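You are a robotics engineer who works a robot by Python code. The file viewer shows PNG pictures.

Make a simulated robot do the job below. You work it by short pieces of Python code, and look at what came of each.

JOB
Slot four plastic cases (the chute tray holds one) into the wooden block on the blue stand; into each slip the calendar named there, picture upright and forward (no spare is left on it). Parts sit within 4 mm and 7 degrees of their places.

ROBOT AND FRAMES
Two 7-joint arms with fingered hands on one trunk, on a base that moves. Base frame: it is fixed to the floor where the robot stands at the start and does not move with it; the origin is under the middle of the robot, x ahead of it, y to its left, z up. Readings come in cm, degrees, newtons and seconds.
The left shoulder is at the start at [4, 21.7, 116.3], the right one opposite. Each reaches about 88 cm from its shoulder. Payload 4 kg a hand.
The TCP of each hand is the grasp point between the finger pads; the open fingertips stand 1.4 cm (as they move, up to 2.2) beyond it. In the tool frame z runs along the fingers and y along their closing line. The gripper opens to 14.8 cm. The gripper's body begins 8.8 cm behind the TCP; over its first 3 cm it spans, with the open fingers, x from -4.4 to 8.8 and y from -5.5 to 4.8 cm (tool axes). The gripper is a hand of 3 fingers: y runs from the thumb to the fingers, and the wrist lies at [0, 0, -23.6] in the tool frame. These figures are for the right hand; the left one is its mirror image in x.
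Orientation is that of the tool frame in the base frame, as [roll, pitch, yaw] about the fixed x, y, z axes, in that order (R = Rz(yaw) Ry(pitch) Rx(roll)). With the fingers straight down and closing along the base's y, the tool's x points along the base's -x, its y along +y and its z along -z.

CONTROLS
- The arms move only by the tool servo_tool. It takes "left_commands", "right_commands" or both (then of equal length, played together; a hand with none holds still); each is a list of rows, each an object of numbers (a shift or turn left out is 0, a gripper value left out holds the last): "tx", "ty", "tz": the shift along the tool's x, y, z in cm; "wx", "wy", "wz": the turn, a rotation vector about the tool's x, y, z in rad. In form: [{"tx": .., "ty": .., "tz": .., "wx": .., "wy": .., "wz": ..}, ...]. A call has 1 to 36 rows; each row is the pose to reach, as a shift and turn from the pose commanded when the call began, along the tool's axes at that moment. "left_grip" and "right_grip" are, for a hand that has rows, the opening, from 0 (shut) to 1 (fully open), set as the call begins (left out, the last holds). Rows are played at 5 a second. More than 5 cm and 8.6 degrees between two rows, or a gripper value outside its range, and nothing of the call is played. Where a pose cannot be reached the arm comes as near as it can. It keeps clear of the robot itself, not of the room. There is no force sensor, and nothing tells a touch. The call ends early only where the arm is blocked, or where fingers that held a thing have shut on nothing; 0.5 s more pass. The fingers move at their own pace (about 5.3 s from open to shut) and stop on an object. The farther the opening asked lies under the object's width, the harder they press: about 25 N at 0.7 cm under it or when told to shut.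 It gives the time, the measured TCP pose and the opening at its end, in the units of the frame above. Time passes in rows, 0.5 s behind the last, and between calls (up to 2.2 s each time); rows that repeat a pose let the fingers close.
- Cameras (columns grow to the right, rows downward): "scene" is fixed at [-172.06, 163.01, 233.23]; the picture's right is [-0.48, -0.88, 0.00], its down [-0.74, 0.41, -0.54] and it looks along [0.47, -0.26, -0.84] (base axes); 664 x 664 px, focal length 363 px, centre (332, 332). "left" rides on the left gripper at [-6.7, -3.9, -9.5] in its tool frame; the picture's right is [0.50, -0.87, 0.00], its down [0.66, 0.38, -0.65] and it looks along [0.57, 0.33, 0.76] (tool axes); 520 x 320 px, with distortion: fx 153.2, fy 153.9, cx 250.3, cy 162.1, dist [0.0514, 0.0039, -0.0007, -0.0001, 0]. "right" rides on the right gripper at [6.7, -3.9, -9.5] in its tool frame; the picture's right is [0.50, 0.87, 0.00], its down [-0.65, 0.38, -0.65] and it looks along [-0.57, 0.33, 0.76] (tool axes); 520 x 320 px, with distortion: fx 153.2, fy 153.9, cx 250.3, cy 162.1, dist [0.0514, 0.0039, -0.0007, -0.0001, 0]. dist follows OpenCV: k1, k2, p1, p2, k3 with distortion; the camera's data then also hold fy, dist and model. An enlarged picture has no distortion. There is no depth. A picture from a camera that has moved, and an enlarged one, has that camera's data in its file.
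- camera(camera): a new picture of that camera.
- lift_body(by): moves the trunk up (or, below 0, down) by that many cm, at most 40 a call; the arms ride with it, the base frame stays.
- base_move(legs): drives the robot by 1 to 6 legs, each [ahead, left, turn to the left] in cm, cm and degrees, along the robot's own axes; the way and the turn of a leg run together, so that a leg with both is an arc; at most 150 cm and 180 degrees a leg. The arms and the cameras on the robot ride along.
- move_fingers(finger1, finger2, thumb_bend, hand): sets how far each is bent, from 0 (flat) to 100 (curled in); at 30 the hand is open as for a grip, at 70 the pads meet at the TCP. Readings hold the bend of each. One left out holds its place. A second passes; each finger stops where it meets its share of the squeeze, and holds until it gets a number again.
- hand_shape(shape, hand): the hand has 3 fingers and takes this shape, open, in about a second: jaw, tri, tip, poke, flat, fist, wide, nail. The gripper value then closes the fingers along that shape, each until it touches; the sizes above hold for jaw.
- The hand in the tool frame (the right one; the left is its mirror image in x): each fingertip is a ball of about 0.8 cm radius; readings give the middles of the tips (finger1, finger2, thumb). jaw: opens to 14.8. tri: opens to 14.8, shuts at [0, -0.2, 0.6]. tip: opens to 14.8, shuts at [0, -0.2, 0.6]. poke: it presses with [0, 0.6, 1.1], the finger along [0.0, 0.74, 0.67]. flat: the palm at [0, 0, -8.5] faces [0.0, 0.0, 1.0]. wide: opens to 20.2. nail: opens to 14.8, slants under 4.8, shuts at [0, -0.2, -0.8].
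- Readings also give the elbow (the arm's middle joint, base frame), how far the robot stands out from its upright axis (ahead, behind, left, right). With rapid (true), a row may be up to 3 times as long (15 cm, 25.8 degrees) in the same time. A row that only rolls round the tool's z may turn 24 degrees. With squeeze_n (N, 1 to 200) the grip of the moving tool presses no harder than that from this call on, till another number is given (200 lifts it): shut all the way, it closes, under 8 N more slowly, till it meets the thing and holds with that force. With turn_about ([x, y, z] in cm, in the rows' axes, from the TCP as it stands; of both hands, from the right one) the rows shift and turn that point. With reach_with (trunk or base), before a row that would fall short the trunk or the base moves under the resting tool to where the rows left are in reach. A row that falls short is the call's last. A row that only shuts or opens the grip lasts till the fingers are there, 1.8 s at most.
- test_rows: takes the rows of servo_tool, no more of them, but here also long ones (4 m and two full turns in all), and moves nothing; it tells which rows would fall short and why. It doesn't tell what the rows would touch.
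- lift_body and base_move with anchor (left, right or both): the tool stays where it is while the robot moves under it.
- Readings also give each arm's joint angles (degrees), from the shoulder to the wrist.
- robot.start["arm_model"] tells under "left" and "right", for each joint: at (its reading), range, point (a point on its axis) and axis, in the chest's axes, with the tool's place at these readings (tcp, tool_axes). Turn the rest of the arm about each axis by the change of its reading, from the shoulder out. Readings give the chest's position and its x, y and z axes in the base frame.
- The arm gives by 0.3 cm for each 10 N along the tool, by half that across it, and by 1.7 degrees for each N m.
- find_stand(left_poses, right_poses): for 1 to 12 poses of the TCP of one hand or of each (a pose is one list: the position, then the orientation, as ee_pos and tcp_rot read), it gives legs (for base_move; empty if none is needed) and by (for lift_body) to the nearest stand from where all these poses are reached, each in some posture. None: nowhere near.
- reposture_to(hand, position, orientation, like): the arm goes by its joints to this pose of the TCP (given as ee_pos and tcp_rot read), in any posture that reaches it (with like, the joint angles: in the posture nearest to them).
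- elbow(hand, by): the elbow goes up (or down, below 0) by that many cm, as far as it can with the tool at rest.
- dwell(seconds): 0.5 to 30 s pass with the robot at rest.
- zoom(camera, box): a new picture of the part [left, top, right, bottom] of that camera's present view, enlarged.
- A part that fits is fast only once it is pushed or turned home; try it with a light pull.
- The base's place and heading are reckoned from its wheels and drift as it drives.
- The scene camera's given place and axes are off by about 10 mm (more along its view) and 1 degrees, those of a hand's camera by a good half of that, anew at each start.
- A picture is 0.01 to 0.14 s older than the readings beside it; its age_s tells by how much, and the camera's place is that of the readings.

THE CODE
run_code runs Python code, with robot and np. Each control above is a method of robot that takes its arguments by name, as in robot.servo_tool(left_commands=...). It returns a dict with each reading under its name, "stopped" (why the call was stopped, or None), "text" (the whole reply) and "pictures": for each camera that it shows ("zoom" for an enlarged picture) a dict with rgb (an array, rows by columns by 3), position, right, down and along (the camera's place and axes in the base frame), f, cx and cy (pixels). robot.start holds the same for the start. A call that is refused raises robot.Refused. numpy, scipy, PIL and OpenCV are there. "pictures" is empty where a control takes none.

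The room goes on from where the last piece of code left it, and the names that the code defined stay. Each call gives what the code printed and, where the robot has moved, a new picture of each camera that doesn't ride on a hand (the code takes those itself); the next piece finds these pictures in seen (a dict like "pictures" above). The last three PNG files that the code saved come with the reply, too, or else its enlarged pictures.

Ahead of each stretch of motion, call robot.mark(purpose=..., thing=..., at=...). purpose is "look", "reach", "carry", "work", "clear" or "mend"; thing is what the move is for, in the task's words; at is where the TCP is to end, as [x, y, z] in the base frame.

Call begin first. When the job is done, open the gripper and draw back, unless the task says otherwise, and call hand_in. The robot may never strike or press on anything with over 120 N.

Request:
begin()

```text
The code runs in /workdir/runs/start0.
t: 0.0
left_ee_pos: [36.16, 44.08, 97.52]
left_tcp_rot: [-179.9, -0.1, 179.9]
left_grip_width: 14.79
left_shape: jaw
left_bend: [30.0, 30.0, 30.0]
left_fingertips: [[-7.1, 4.12, 0.55], [7.16, 4.09, 0.54], [0.01, -8.21, 0.59]]
left_joint angles: [78.2, 81.9, -66.6, 117.6, -130.5, 126.0, -98.7]
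left_elbow: [12.07, 57.6, 115.67]
right_ee_pos: [39.89, -21.24, 101.53]
right_tcp_rot: [180.0, -0.2, 180.0]
right_grip_width: 14.8
right_shape: jaw
right_bend: [30.0, 30.0, 30.0]
right_fingertips: [[7.05, 4.12, 0.58], [-7.11, 4.05, 0.53], [-0.04, -8.19, 0.54]]
right_joint angles: [91.9, 47.8, -73.3, 123.4, -126.9, 131.5, 119.1]
right_elbow: [30.49, -46.78, 118.11]
trunk travel left (down, up): [-33.3, 17.3]
robot x, y, heading: [0.33, -0.19, 0.0]
stands out: [48.1, 27.6, 64.5, 53.8]
chest position: [0.44, 0.09, 116.15]
chest axes: [[1.0, 0.0, -0.0035], [0.0, 1.0, -0.0008], [0.0035, 0.0008, 1.0]]
at 0 s; pictures: scene
```

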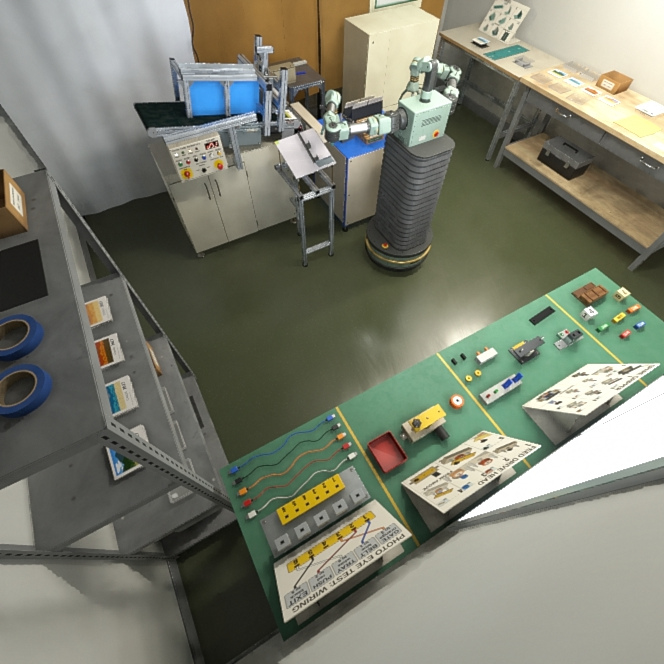

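```python
from PIL import Image
import cv2, json
def save(p,name,scale=1):
    im=Image.fromarray(p['rgb'])
    if scale!=1: im=im.resize((int(im.width*scale),int(im.height*scale)),Image.LANCZOS)
    im.save(name)
print(robot.start.keys())
print(robot.start['arm_model'])
z=robot.zoom(camera='scene',box=[260,60,420,220]); print(z['text'])
save(z['pictures']['zoom'],'z.png')
l=robot.camera(camera='left'); r=robot.camera(camera='right')
save(l['pictures']['left'],'l.png',2);save(r['pictures']['right'],'r.png',2)
print({k:v for k,v in l['pictures']['left'].items() if k!='rgb'})
print({k:v for k,v in z['pictures']['zoom'].items() if k!='rgb'})
```

```text
dict_keys(['stopped', 'text', 't', 'left_ee_pos', 'left_tcp_rot', 'left_grip_width', 'left_shape', 'left_bend', 'left_fingertips', 'left_joint angles', 'left_elbow', 'right_ee_pos', 'right_tcp_rot', 'right_grip_width', 'right_shape', 'right_bend', 'right_fingertips', 'right_joint angles', 'right_elbow', 'trunk travel left (down, up)', 'robot x, y, heading', 'stands out', 'chest position', 'chest axes', 'pictures', 'arm_model'])
{'left': {'at': [78.22, 81.94, -66.61, 117.63, -130.55, 126.04, -98.74], 'range': [[-66.0, 170.0], [-23.0, 147.0], [-147.0, 147.0], [2.0, 144.0], [-164.0, 164.0], [-164.0, 164.0], [-172.0, 172.0]], 'point': [[3.59, 14.54, 0.11], [3.59, 21.56, 0.11], [5.1, 32.41, -0.19], [11.52, 57.33, -0.27], [20.32, 54.7, 1.69], [35.34, 43.87, 5.38], [35.38, 43.87, -0.12]], 'axis': [[0.0, -1.0, -0.0008], [0.2007, -0.0008, 0.9796], [-0.1374, -0.9901, 0.0273], [0.2008, -0.0549, -0.9781], [-0.7956, 0.5734, -0.1955], [-0.1349, 0.8556, 0.4998], [-0.006, -0.0005, 1.0]], 'slides': [False, False, False, False, False, False, False], 'tcp': [35.49, 43.88, -18.19], 'tool_axes': [[-1.0, -0.0004, -0.006], [-0.0004, 1.0, 0.0005],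 [0.006, 0.0005, -1.0]]}, 'right': {'at': [91.86, 47.81, -73.25, 123.38, -126.88, 131.53, 119.1], 'range': [[-66.0, 170.0], [-23.0, 147.0], [-147.0, 147.0], [2.0, 144.0], [-164.0, 164.0], [-164.0, 164.0], [-172.0, 172.0]], 'point': [[3.59, -14.74, 0.08], [3.59, -21.75, 0.08], [10.94, -29.87, 0.33], [30.2, -46.88, 1.88], [34.95, -39.29, 4.67], [38.99, -21.45, 9.38], [39.03, -21.44, 3.88]], 'axis': [[0.0, -1.0, -0.0008], [0.0359, 0.0008, -0.9994], [0.6711, -0.741, 0.0235], [-0.2478, -0.1943, 0.9491], [0.2143, 0.9444, 0.2493], [-0.4186, 0.757, -0.5018], [0.0058, 0.0011, -1.0]], 'slides': [False, False, False, False, False, False, False], 'tcp': [39.13, -21.42, -14.19], 'tool_axes': [[-1.0, -0.0004, -0.0058], [-0.0004, 1.0, 0.0011], [0.0058, 0.0011, -1.0]]}}
4.15 times; it has an f, cx and cy of its own
{'position': array([ 42.93,  40.26, 107.08]), 'right': array([-4.987e-01, -8.668e-01,  5.000e-04]), 'down': array([-0.6555,  0.3776,  0.654 ]), 'along': array([-0.567 ,  0.3258, -0.7565]), 'f': 153.2, 'cx': 250.3, 'cy': 162.1, 'fy': 153.9, 'dist': array([ 0.0514,  0.0039, -0.0007, -0.0001,  0.    ]), 'model': 'radial', 'age_s': 0.022}
{'position': array([-172.06,  163.01,  233.23]), 'right': array([-0.4839, -0.8751,  0.    ]), 'down': array([-0.7367,  0.4074, -0.5397]), 'along': array([ 0.4723, -0.2612, -0.8418]), 'f': 1506.6, 'cx': 298.8, 'cy': 1128.8, 'age_s': 0.02}
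at 0 s; pictures: z.png, l.png, r.png
```

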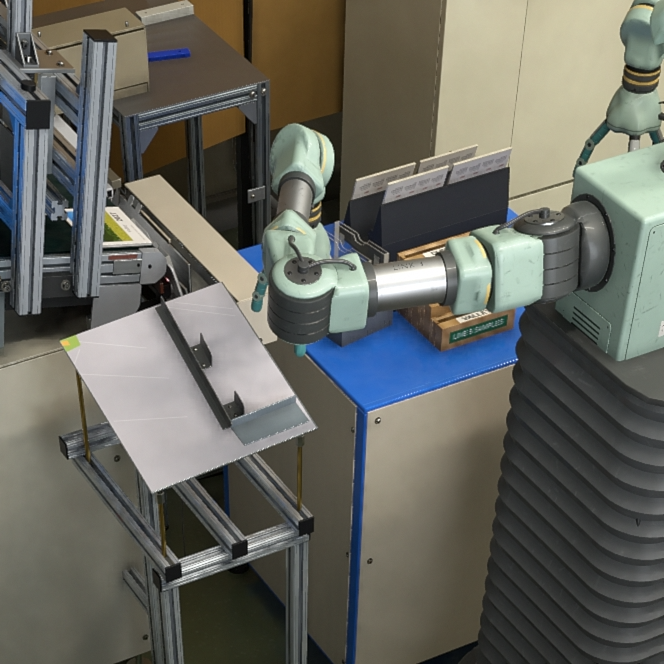

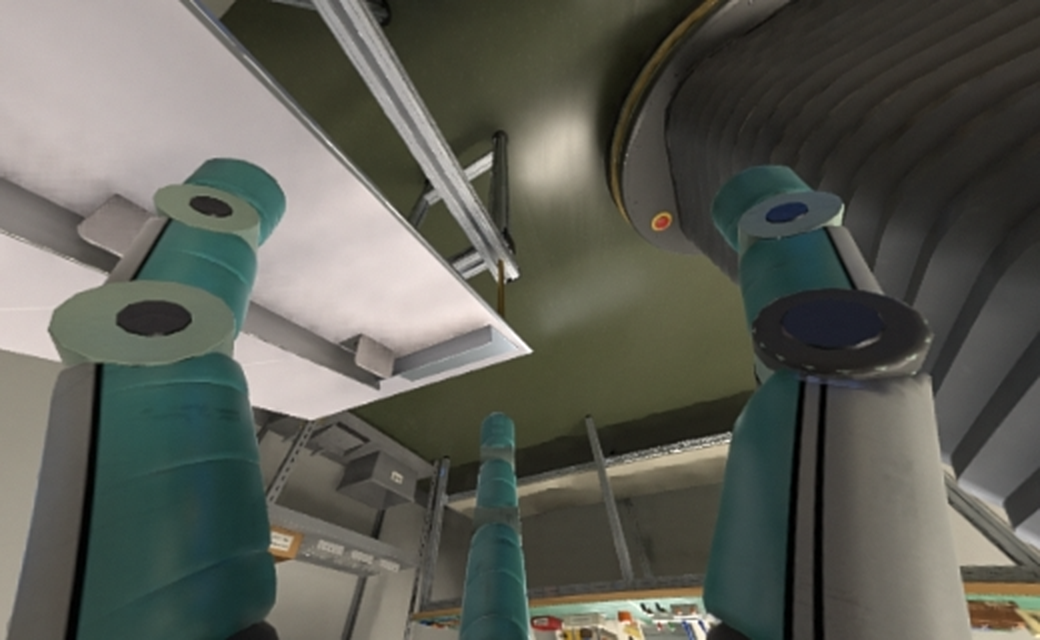

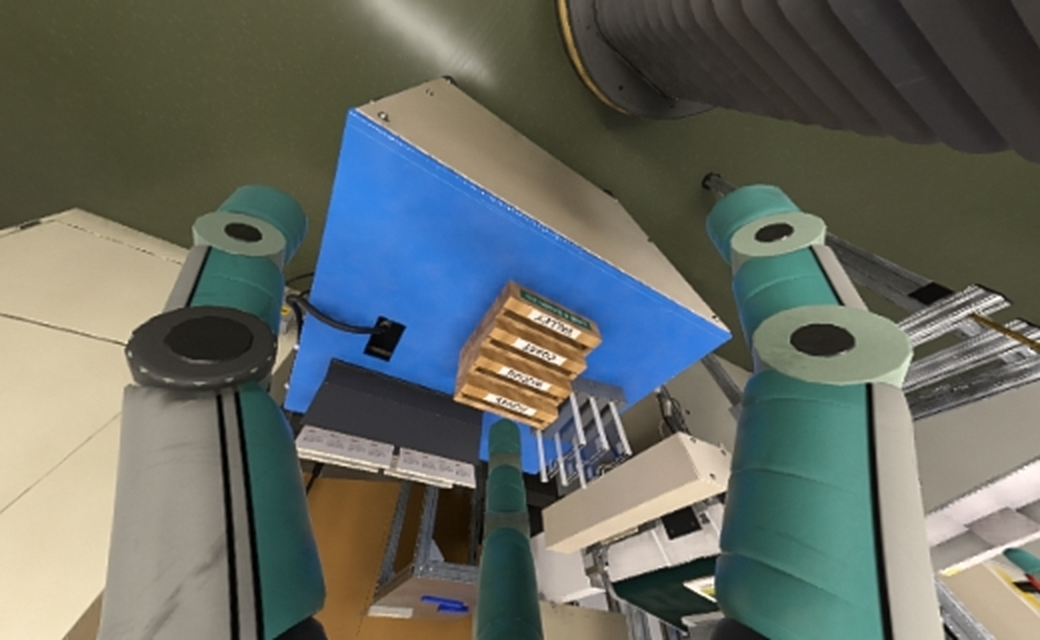

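```python
def zm(cam,box,name,scale=1):
    z=robot.zoom(camera=cam,box=box); p=z['pictures']['zoom']; save(p,name,scale); print(z['text'],p['rgb'].shape); return p
Z1=zm('right',[215,125,325,255],'a.png')
Z2=zm('scene',[270,120,340,190],'b.png')
Z3=zm('scene',[330,85,395,150],'c.png')
```

```text
2.52 times; it has an f, cx and cy of its own (321, 520, 3)
9.49 times; it has an f, cx and cy of its own (664, 664, 3)
10.22 times; it has an f, cx and cy of its own (664, 664, 3)
at 0 s; pictures: a.png, b.png, c.png
```

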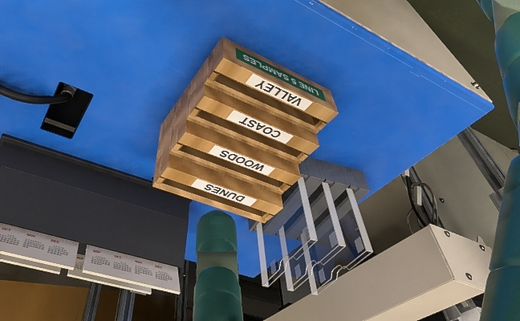

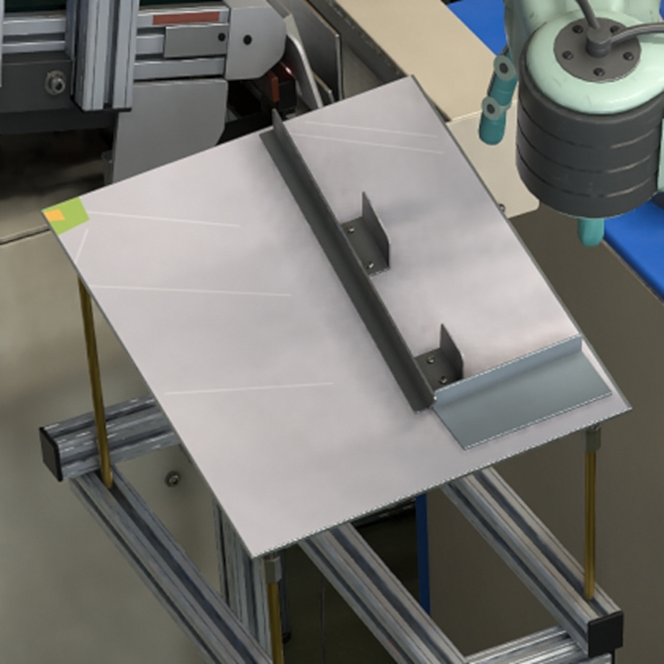

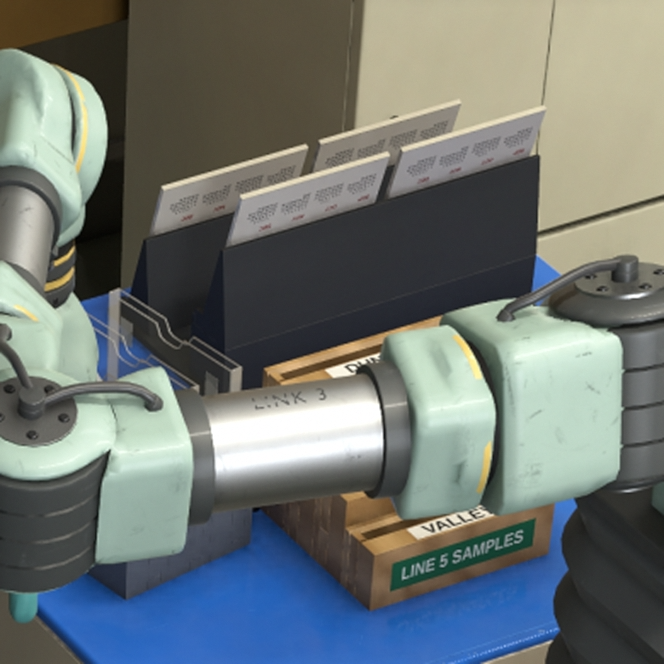

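```python
def zr(cam,box,name,scale=2,rot=True):
    z=robot.zoom(camera=cam,box=box); p=z['pictures']['zoom']
    im=Image.fromarray(p['rgb']); im=im.resize((int(im.width*scale),int(im.height*scale)),Image.LANCZOS)
    if rot: im=im.rotate(180)
    im.save(name); print(z['text'],p['rgb'].shape,p['f'],p['cx'],p['cy']); return p
Z1=zr('right',[250,185,337,250],'a.png')
Z2=zr('right',[145,190,245,255],'b.png')
Z3=zr('right',[215,135,315,220],'c.png')
```

```text
5.03 times; it has an f, cx and cy of its own (321, 520, 3) 771.0 46.1 -112.8
5.04 times; it has an f, cx and cy of its own (321, 520, 3) 772.0 531.5 -136.9
3.82 times; it has an f, cx and cy of its own (321, 520, 3) 584.6 204.8 102.6
at 0 s; pictures: a.png, b.png, c.png
```

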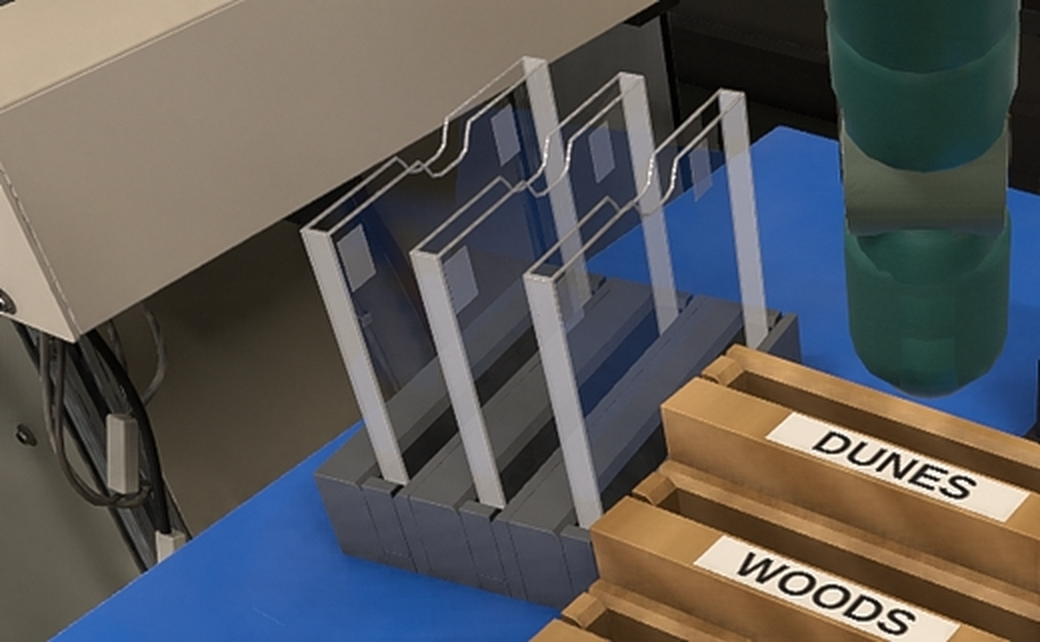

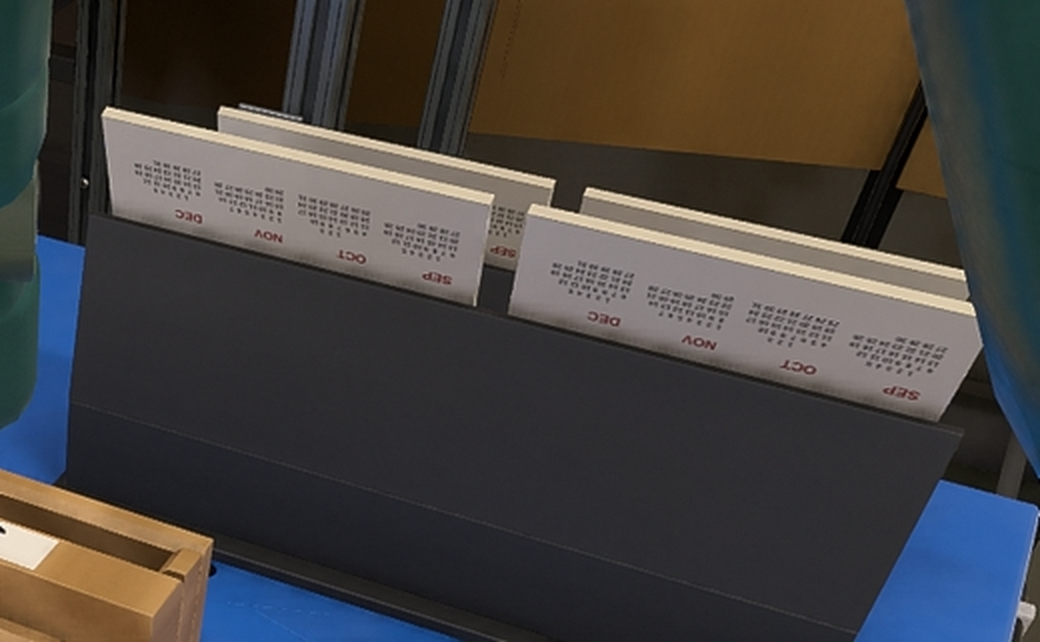

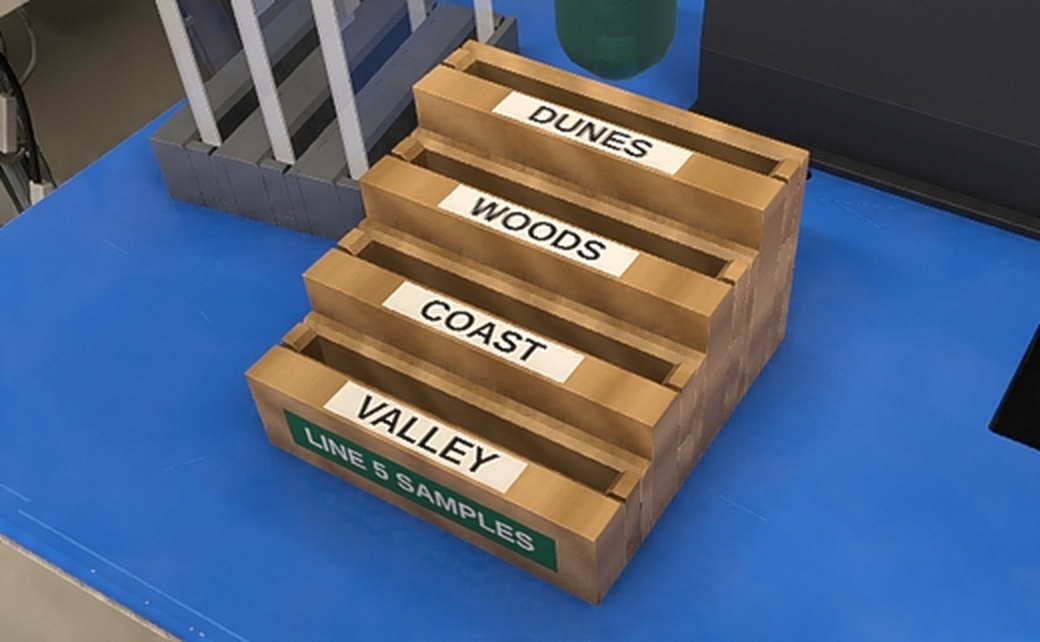

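```python
Z1=zm('scene',[255,40,335,120],'a.png')
Z2=zm('scene',[70,285,170,485],'b.png')
Z3=zm('scene',[130,30,330,230],'c.png')
```

```text
8.30 times; it has an f, cx and cy of its own (664, 664, 3)
3.32 times; it has an f, cx and cy of its own (664, 664, 3)
3.32 times; it has an f, cx and cy of its own (664, 664, 3)
at 0 s; pictures: a.png, b.png, c.png
```

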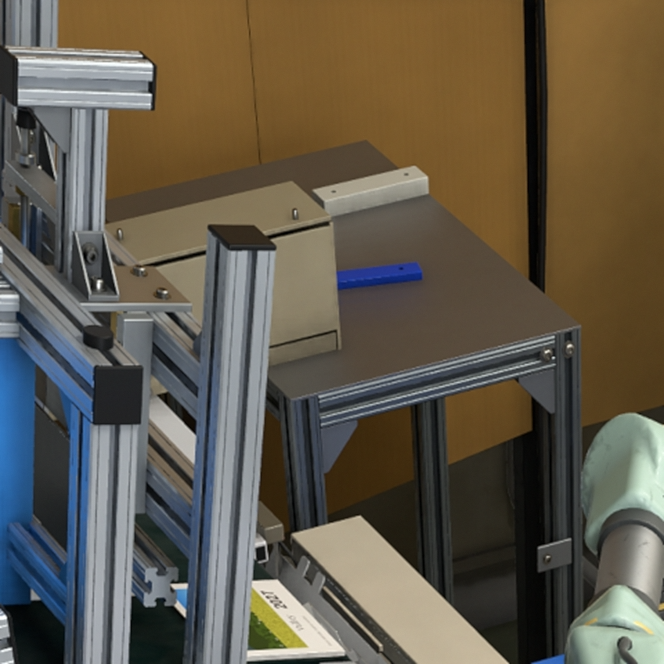

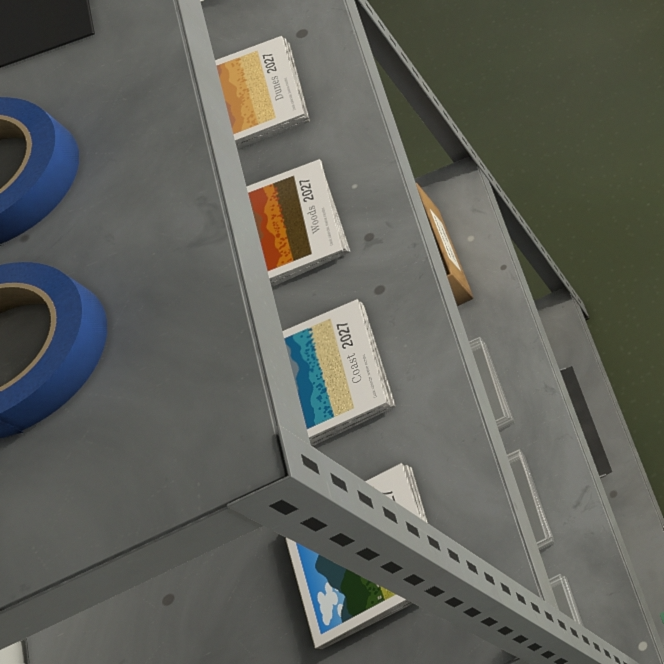

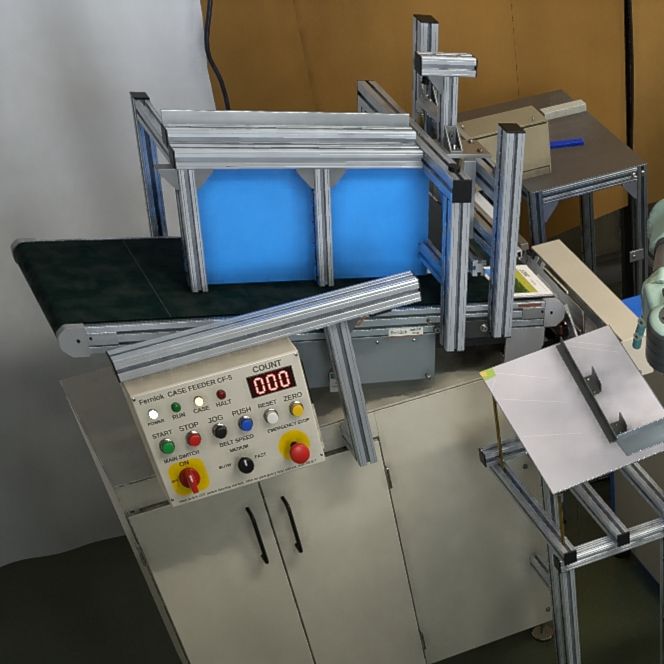

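```python
Z1=zr('left',[0,0,280,220],'a.png',2)
Z2=zm('scene',[265,95,335,165],'b.png')
Z3=zr('right',[265,200,385,320],'c.png')
```

```text
1.53 times; it has an f, cx and cy of its own (321, 520, 3) 234.7 379.5 233.3
9.49 times; it has an f, cx and cy of its own (664, 664, 3)
2.84 times; it has an f, cx and cy of its own (321, 520, 3) 434.5 56.7 -103.1
at 0 s; pictures: a.png, b.png, c.png
```

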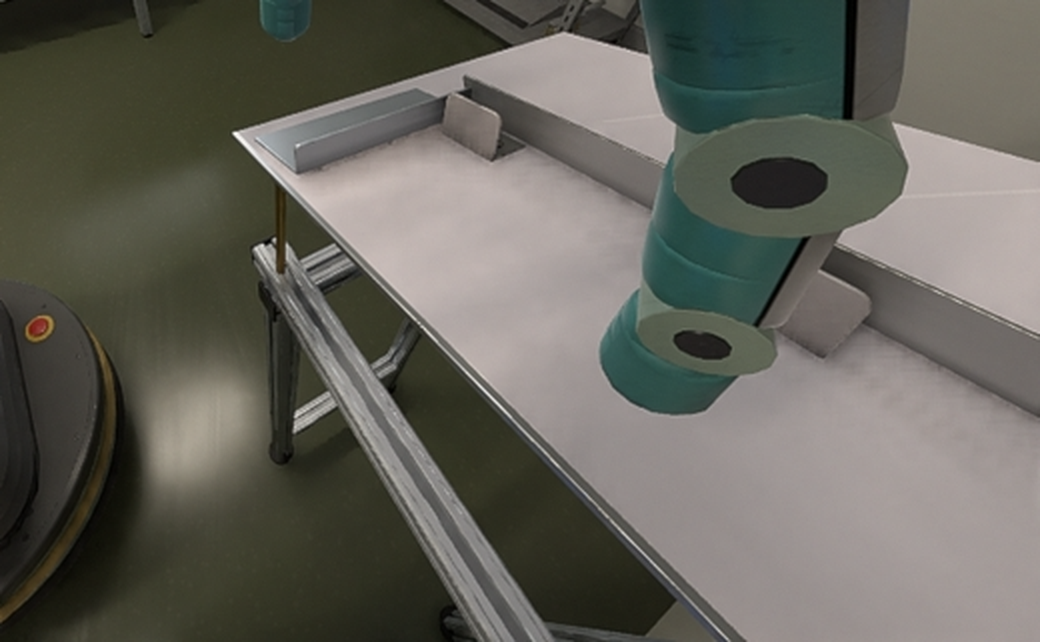

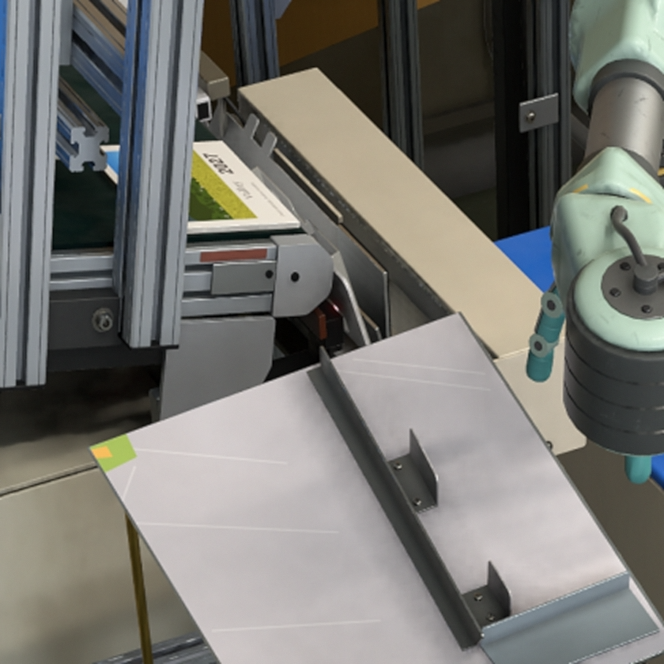

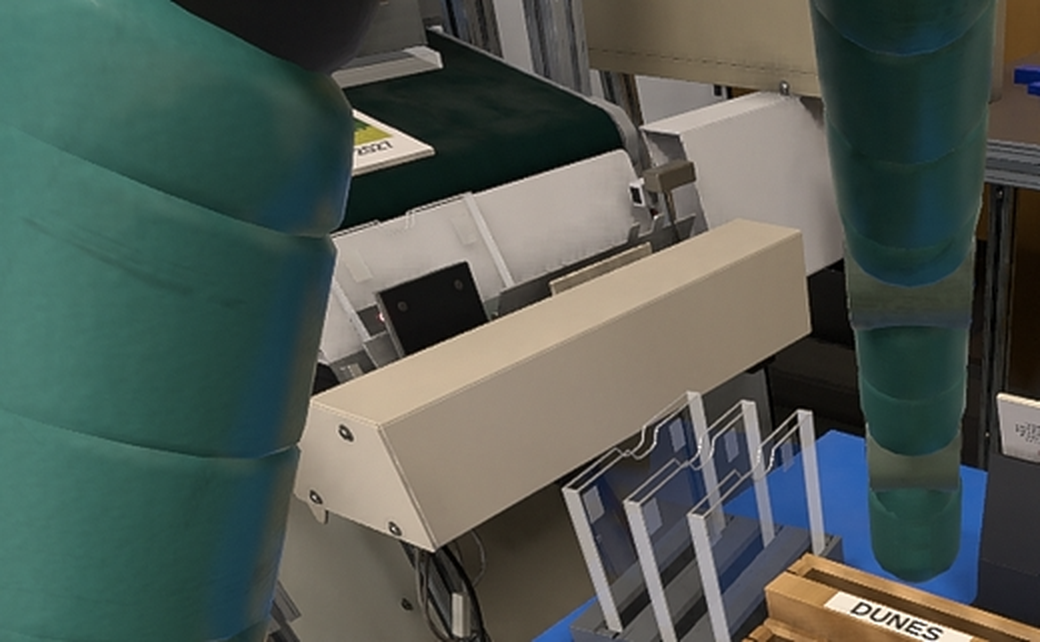

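```python
from scipy.spatial.transform import Rotation as Rot
from PIL import ImageDraw, ImageFont
np.set_printoptions(precision=3,suppress=True,linewidth=160)
def ray(p,u,v):
    f=p['f']; fy=p.get('fy',f)
    x=(u-p['cx'])/f; y=(v-p['cy'])/fy
    if 'dist' in p and p['dist'] is not None:
        K=np.array([[f,0,p['cx']],[0,fy,p['cy']],[0,0,1.]])
        x,y=cv2.undistortPoints(np.array([[[u,v]]],float),K,np.array(p['dist'],float))[0,0]
    d=np.array(p['right'])*x+np.array(p['down'])*y+np.array(p['along'])
    return np.array(p['position'],float),d/np.linalg.norm(d)
def proj(p,X):
    X=np.atleast_2d(X)-p['position']
    z=X@p['along']; x=X@p['right']/z; y=X@p['down']/z
    if 'dist' in p and p['dist'] is not None:
        k1,k2,p1,p2,k3=p['dist']; r2=x*x+y*y; s=1+k1*r2+k2*r2*r2
        x,y=x*s+2*p1*x*y+p2*(r2+2*x*x), y*s+p1*(r2+2*y*y)+2*p2*x*y
    return np.stack([p['cx']+p['f']*x,p['cy']+p.get('fy',p['f'])*y],1)
def tri(rays):
    A=np.zeros((3,3));b=np.zeros(3)
    for o,d in rays:
        M=np.eye(3)-np.outer(d,d);A+=M;b+=M@o
    X=np.linalg.solve(A,b)
    return X,[round(float(np.linalg.norm(np.cross(X-o,d))),2) for o,d in rays]
def onplane(r,n,c):
    o,d=r;n=np.array(n,float);return o+d*(c-o@n)/(d@n)
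R0=robot.camera(camera='right')['pictures']['right']
S1=robot.zoom(camera='scene',box=[260,60,420,220])['pictures']['zoom']
S2=robot.zoom(camera='scene',box=[330,85,395,150])['pictures']['zoom']
B0=robot.zoom(camera='right',box=[215,135,315,220])['pictures']['zoom']
def un(p,u,v,s=2,rot=True):
    H,W=p['rgb'].shape[:2]
    if rot: u,v=W*s-1-u,H*s-1-v
    return (u+.5)/s-.5,(v+.5)/s-.5
print({k:v for k,v in B0.items() if k!='rgb'});print({k:v for k,v in R0.items() if k!='rgb'})
print('stand FL',tri([ray(S1,362,412),ray(R0,731/2,336/2)]))
print('block FL top',tri([ray(S2,373,556),ray(B0,*un(B0,245,373))]))
print('block FL bot',tri([ray(S2,370,609),ray(B0,*un(B0,271,443))]))
print('block FR bot',tri([ray(S2,550,553),ray(B0,*un(B0,596,604))]))
print('left thumb',proj(S1,[36.16,44.08-8.2,97]), 'lf',proj(S1,[36.16+7.1,44.08+4.1,97]),proj(S1,[36.16-7.1,44.08+4.1,97]))
Z1=zr('right',[310,250,360,290],'a.png')
Z2=zr('right',[330,270,380,310],'b.png')
Z3=zm('scene',[160,125,240,190],'c.png')
```

```text
{'position': array([ 33.05, -25.01, 111.06]), 'right': array([-0.5  ,  0.866, -0.002]), 'down': array([0.656, 0.38 , 0.652]), 'along': array([ 0.565,  0.325, -0.758]), 'f': 584.6, 'cx': 204.8, 'cy': 102.6, 'age_s': 0.045}
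{'position': array([ 33.05, -25.01, 111.06]), 'right': array([-0.5  ,  0.866, -0.002]), 'down': array([0.656, 0.38 , 0.652]), 'along': array([ 0.565,  0.325, -0.758]), 'f': 153.2, 'cx': 250.3, 'cy': 162.1, 'fy': 153.9, 'dist': array([ 0.051,  0.004, -0.001, -0.   ,  0.   ]), 'model': 'radial', 'age_s': 0.045}
stand FL (array([46.204, 28.105, 72.342]), [1.55, 1.55])
block FL top (array([55.167,  5.964, 77.029]), [1.52, 1.52])
block FL bot (array([55.086,  5.751, 72.898]), [1.6, 1.6])
block FR bot (array([ 55.063, -10.809,  72.923]), [1.59, 1.59])
left thumb [[363.009 323.175]] lf [[276.139 322.292]] [[318.701 365.486]]
8.39 times; it has an f, cx and cy of its own (321, 520, 3) 1286.0 -423.2 -706.3
8.51 times; it has an f, cx and cy of its own (321, 520, 3) 1304.3 -582.3 -864.8
8.30 times; it has an f, cx and cy of its own (664, 664, 3)
at 0 s; pictures: a.png, b.png, c.png
```

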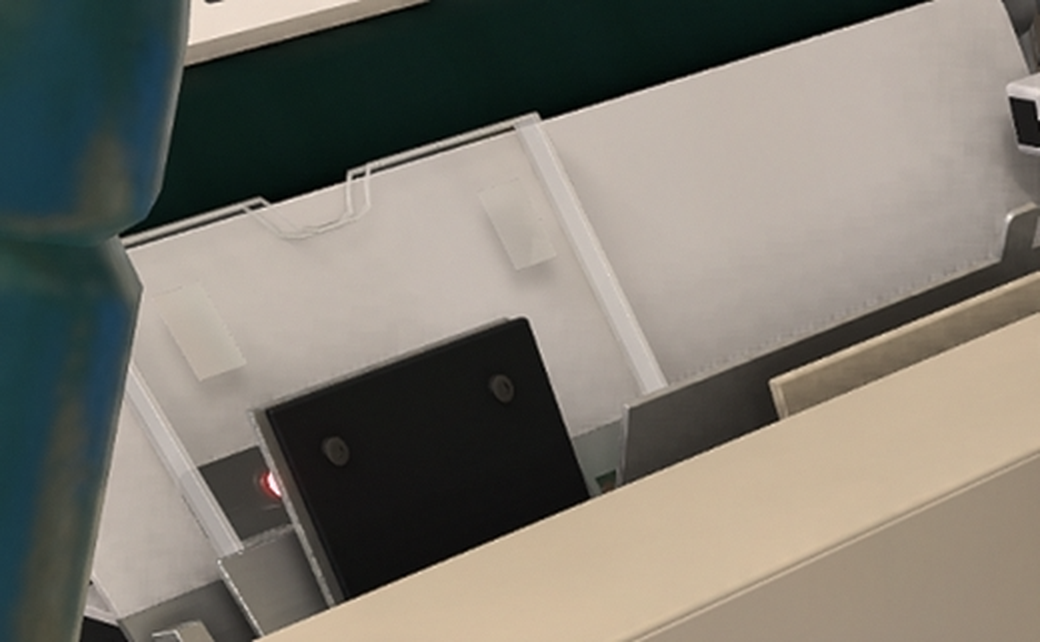

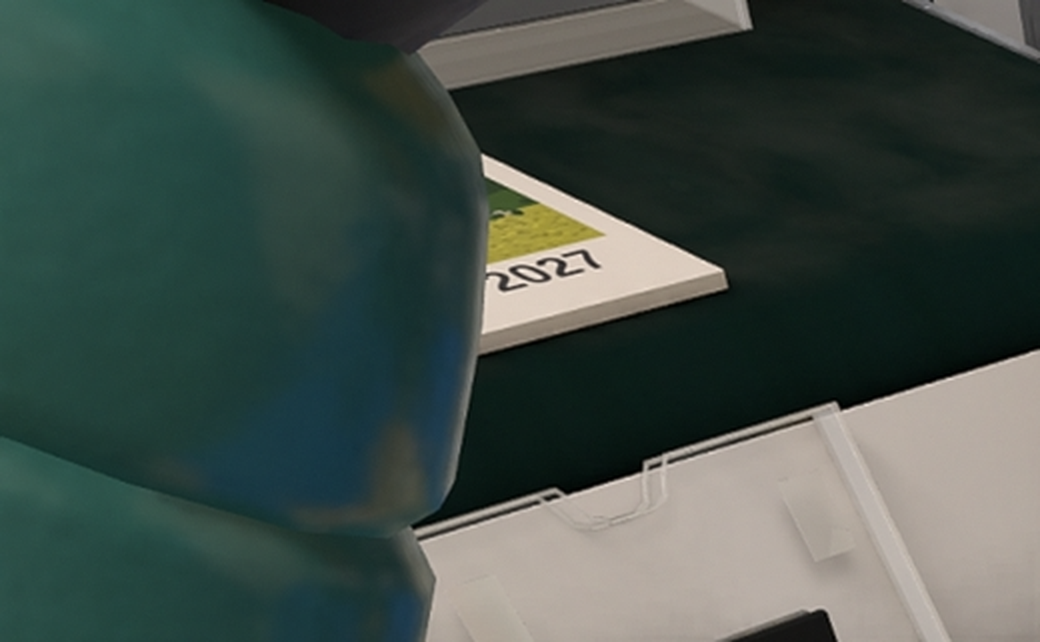

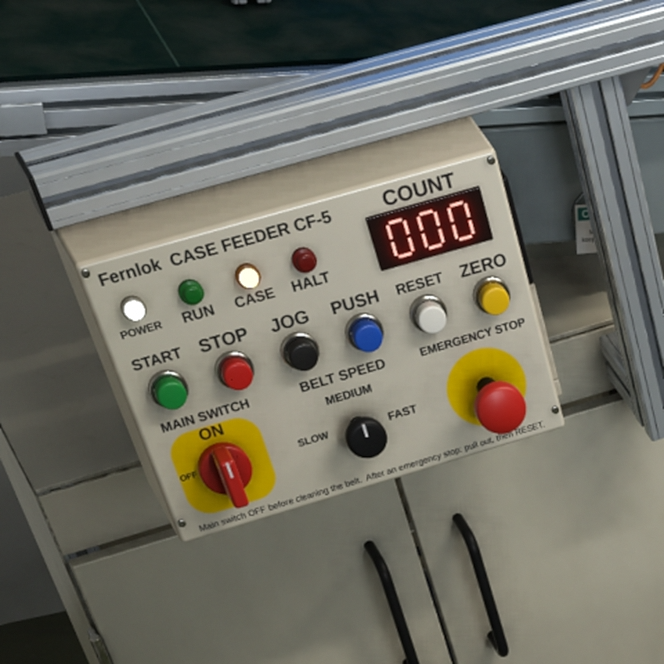

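```python
SC=robot.start['pictures']['scene']
print(proj(SC,[39.89,-21.24,101.5]),proj(SC,[36.16,44.08,97.5]))
S3=zm('scene',[385,55,465,135],'a.png',1.5)
S4=zm('scene',[310,100,390,180],'b.png',1.5)
S5=zm('scene',[290,150,450,310],'c.png',1.5)
```

```text
[[414.197 107.7  ]] [[336.943 140.426]]
8.30 times; it has an f, cx and cy of its own (664, 664, 3)
8.30 times; it has an f, cx and cy of its own (664, 664, 3)
4.15 times; it has an f, cx and cy of its own (664, 664, 3)
at 0 s; pictures: a.png, b.png, c.png
```

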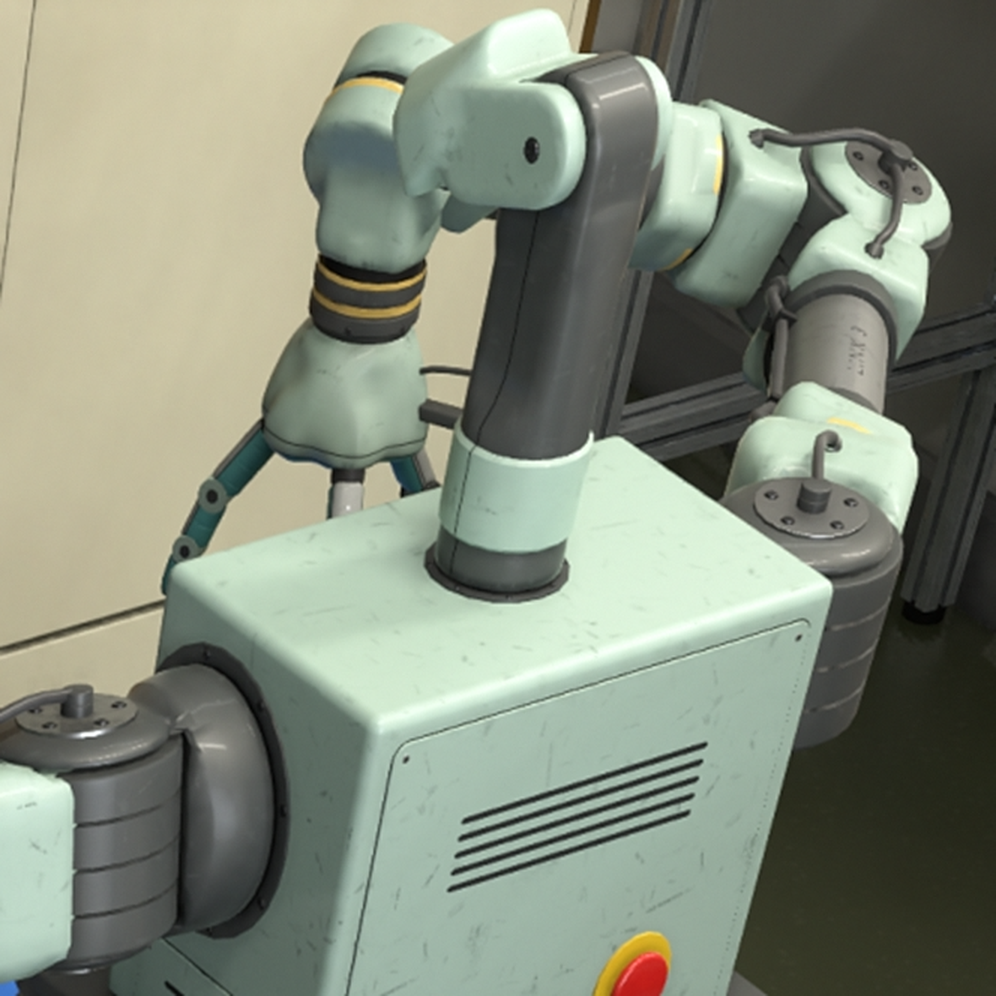

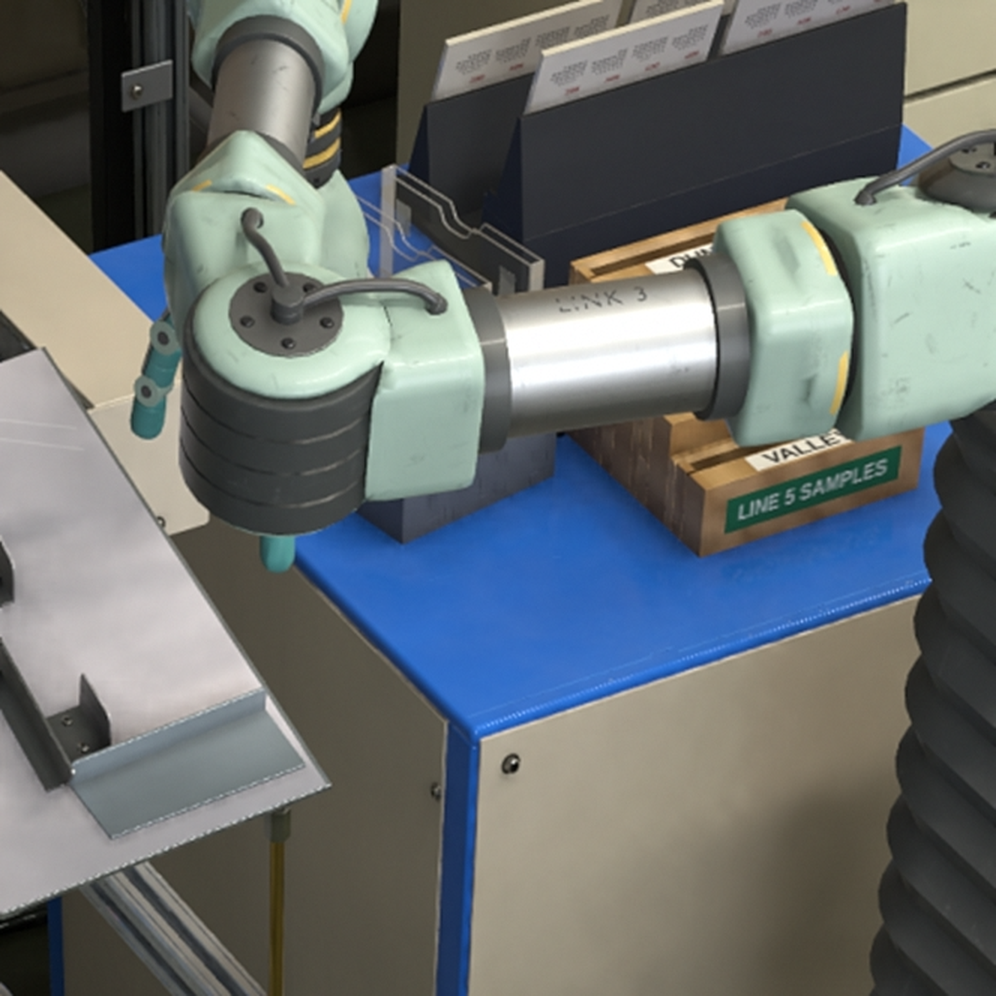

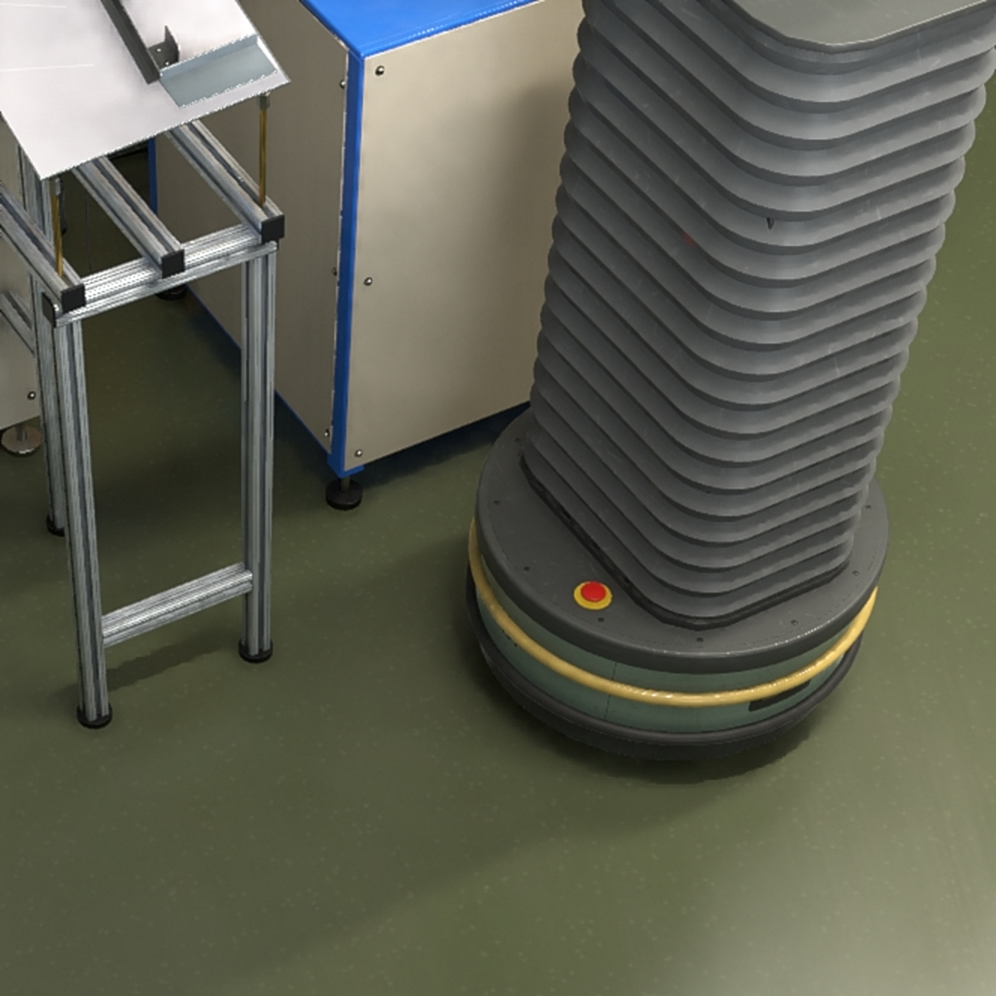

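```python
from scipy.optimize import least_squares
def zq(cam,box): return robot.zoom(camera=cam,box=box)['pictures']['zoom']
A0=zq('right',[250,185,337,250]); C0=zq('right',[145,190,245,255]); D0=zq('right',[265,200,385,320]); E0=zq('right',[310,250,360,290]); F0=zq('right',[330,270,380,310])
L0=zq('left',[0,0,280,220]); S6=zq('scene',[265,95,335,165]); S7=zq('scene',[270,120,340,190])
def s15(u,v): return (u+.5)/1.5-.5,(v+.5)/1.5-.5
obs={
 'standFL':[('s',S4,*s15(473,733)),('r',R0,731/2,336/2)],
 'blkFLt':[('s',S4,*s15(705,490)),('r',B0,*un(B0,245,373))],
 'blkFLb':[('s',S4,*s15(701,556)),('r',B0,*un(B0,271,443))],
 'blkFRb':[('s',S4,*s15(918,488)),('r',B0,*un(B0,596,604))],
 'blkBLt':[('s',S4,*s15(570,263)),('r',B0,*un(B0,470,39))],
 'c3nL':[('s',S4,*s15(529,263)),('r',A0,*un(A0,524,271))],
 'c3nR':[('s',S4,*s15(543,259)),('r',A0,*un(A0,553,278))],
 'c3fL':[('s',S4,*s15(382,168)),('r',A0,*un(A0,722,89))],
 'c3fR':[('s',S4,*s15(395,164)),('r',A0,*un(A0,745,92))],
 'rackNLb':[('s',S4,*s15(403,543)),('r',A0,*un(A0,343,553))],
 'k1L':[('s',S2,241,198),('r',C0,*un(C0,102,113))],
 'k1R':[('s',S2,390,155),('r',C0,*un(C0,490,203))],
 'k2L':[('s',S2,402,150),('r',C0,*un(C0,528,213))],
 'k3L':[('s',S2,162,187),('r',C0,*un(C0,218,112))],
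 'k3R':[('s',S2,308,147),('r',C0,*un(C0,554,188))],
 'k4L':[('s',S2,319,142),('r',C0,*un(C0,583,195))],
 'panL':[('s',S2,223,250),('r',C0,*un(C0,91,213))],
 'panR':[('s',S2,540,155),('r',C0,*un(C0,962,433))],
 'beigeFL':[('s',S6,238,88),('r',D0,*un(D0,738,220))],
 'beigeFR':[('s',S6,317,68),('r',D0,*un(D0,801,229))],
 'beigeNL':[('s',S6,495,358),('r',D0,*un(D0,312,398))],
 'valley':[('s',S6,222,141),('r',F0,*un(F0,724,269))],
 'plateC':[('s',S7,632,409),('l',L0,*un(L0,233,133))],
 'plateD':[('s',S7,253,557),('l',L0,*un(L0,566,32))],
 'stop':[('s',S7,581,337),('l',L0,*un(L0,296,144))],
}
known=[(S4,*s15(147,424),[43.26,48.2,96.97]),(S4,*s15(277,558),[29.0,48.2,96.97])]
def adj(p,d):
    q=dict(p); M=np.stack([p['right'],p['down'],p['along']],1)
    q['position']=p['position']+M@d[:3]; M2=M@Rot.from_rotvec(np.radians(d[3:6])).as_matrix()
    q['right'],q['down'],q['along']=M2.T; return q
names=list(obs)
X0=np.array([tri([ray(p,u,v) for c,p,u,v in obs[n]])[0] for n in names])
def res(x):
    d={'s':x[:6],'r':x[6:12],'l':x[12:18]}; P=dict(zip(names,x[18:].reshape(-1,3)))
    r=[d['s']/1.0,d['r']/0.4,d['l']/0.4]
    for n in names:
        for c,p,u,v in obs[n]: r.append((proj(adj(p,d[c]),P[n])[0]-[u,v])/1.0)
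    for p,u,v,X in known: r.append((proj(adj(p,d['s']),np.array(X))[0]-[u,v])/1.5)
    zs=[P[k][2] for k in ['blkFLb','blkFRb','rackNLb']]
    r.append((np.array(zs)-np.mean(zs))/.05)
    r.append([(P['panL'][2]-P['panR'][2])/.05,(P['c3nR'][2]-P['c3fR'][2])/.05,(P['beigeFL'][2]-P['beigeNL'][2])/.1,(P['k1L'][2]-P['k2L'][2])/.05])
    r.append((P['blkFLt']-P['blkFLb'])[:2]/.05)
    return np.concatenate(r)
sol=least_squares(res,np.r_[np.zeros(18),X0.ravel()])
print(sol.x[:18].reshape(3,6),sol.cost)
DS,DR,DL=sol.x[:6],sol.x[6:12],sol.x[12:18]
P0=dict(zip(names,sol.x[18:].reshape(-1,3)))
for n in names: print(n,P0[n])
zt=P0['blkFLb'][2]
print('stand FR',onplane(ray(adj(R0,DR),349/2,110/2),[0,0,1],zt),'BR',onplane(ray(adj(R0,DR),283/2,407/2),[0,0,1],zt))
zc=P0['c3nR'][2]
for uv in [(410,250),(437,254),(620,72),(643,75),(301,230),(327,232),(523,56),(545,59)]: print(onplane(ray(adj(A0,DR),*un(A0,*uv)),[0,0,1],zc))
for uv in [(344,500),(256,655),(95,720),(55,530),(20,445)]: print('foot',onplane(ray(adj(S5,DS),*s15(*uv)),[0,0,1],0))
```

```text
[[ 0.28  -0.067  0.009 -0.438  0.611  0.097]
 [ 0.079 -0.449  0.09   0.597  0.021  0.213]
 [ 0.146 -0.132  0.536  0.2    0.495 -0.097]] 10.235502745187432
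standFL [44.214 25.793 71.867]
blkFLt [52.857  4.196 76.557]
blkFLb [52.85   4.174 72.291]
blkFRb [ 52.805 -12.063  72.285]
blkBLt [69.645  4.238 82.511]
c3nL [66.03   9.55  85.421]
c3nR [66.162  8.497 85.377]
c3fL [80.072 11.805 85.337]
c3fR [80.151 10.833 85.372]
rackNLb [63.    19.724 72.281]
k1L [82.734 -1.346 87.873]
k1R [ 82.858 -14.956  87.884]
k2L [ 82.971 -16.16   87.864]
k3L [94.019 -1.17  83.896]
k3R [ 94.226 -14.852  83.788]
k4L [ 94.313 -15.948  83.807]
panL [83.781 -0.63  83.811]
panR [ 84.285 -30.491  83.812]
beigeFL [110.75   40.446  85.608]
beigeFR [110.593  33.143  85.658]
beigeNL [64.669 40.69  85.564]
valley [88.395 51.826 93.849]
plateC [23.632 47.694 86.837]
plateD [24.393 77.573 84.564]
stop [28.787 48.97  89.827]
stand FR [ 44.025 -36.201  72.291] BR [101.967 -36.472  72.291]
[65.221 13.633 85.377]
[65.462 12.7   85.377]
[79.234 15.931 85.377]
[79.456 15.013 85.377]
[64.419 17.651 85.377]
[64.747 16.812 85.377]
[78.518 20.057 85.377]
[78.726 19.146 85.377]
foot [45.917 23.93   0.   ]
foot [24.879 50.683  0.   ]
foot [24.943 76.083  0.   ]
foot [60.913 64.252  0.   ]
foot [79.768 60.717  0.   ]
at 0 s; pictures: 032_zoom.png, 033_zoom.png, 034_zoom.png
```

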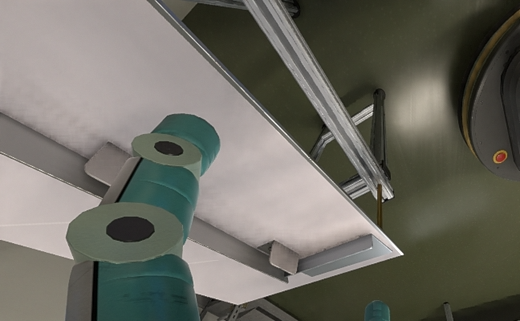

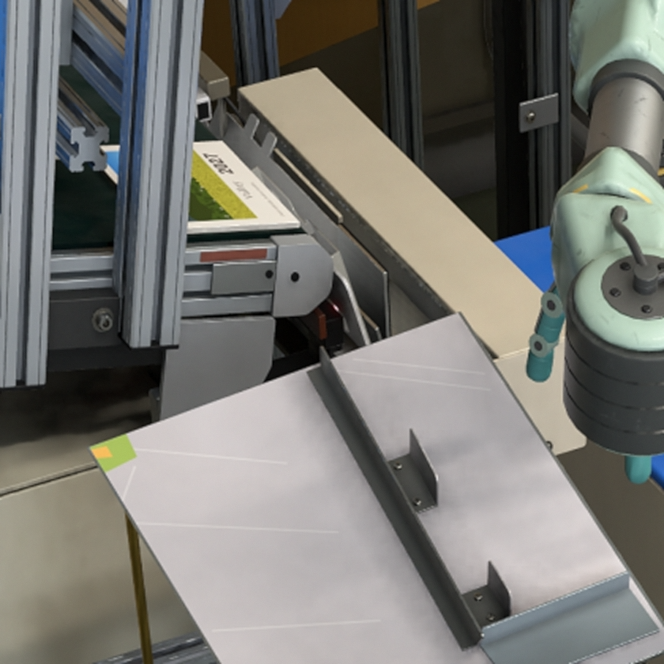

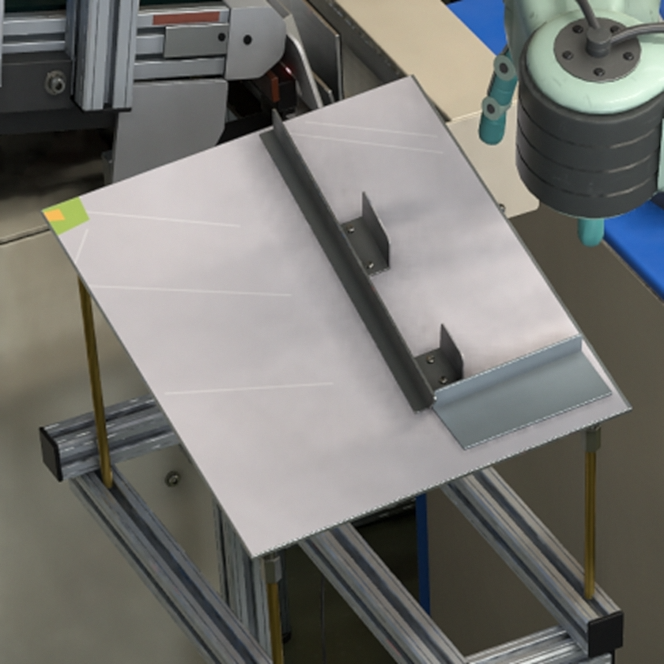

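```python
S8=zm('scene',[278,100,313,135],'a.png',1.5)
G0=zr('right',[318,252,368,288],'b.png')
H0=zr('right',[280,260,380,320],'c.png')
Ea=adj(E0,DR)
for y in [43,44,45,46,47,48]:
    a=onplane(ray(Ea,*un(E0,537,114)),[0,1,0],y); b=onplane(ray(Ea,*un(E0,369,164)),[0,1,0],y); c=onplane(ray(Ea,*un(E0,262,198)),[0,1,0],y)
    print(y,a,(b+c)/2,a[0]-(b+c)[0]/2)
```

```text
16.00 times; it has an f, cx and cy of its own (664, 664, 3)
9.27 times; it has an f, cx and cy of its own (321, 520, 3) 1419.5 -562.4 -793.7
5.49 times; it has an f, cx and cy of its own (321, 520, 3) 840.7 -155.0 -503.2
43 [83.83  43.    92.856] [77.284 43.    92.873] 6.54604392429205
44 [84.58  44.    92.593] [77.938 44.    92.612] 6.642192091777346
45 [85.33  45.    92.331] [78.592 45.    92.35 ] 6.738340259262628
46 [86.08  46.    92.069] [79.246 46.    92.088] 6.8344884267479244
47 [86.83  47.    91.807] [79.899 47.    91.826] 6.930636594233221
48 [87.58  48.    91.545] [80.553 48.    91.564] 7.026784761718517
at 0 s; pictures: a.png, b.png, c.png
```

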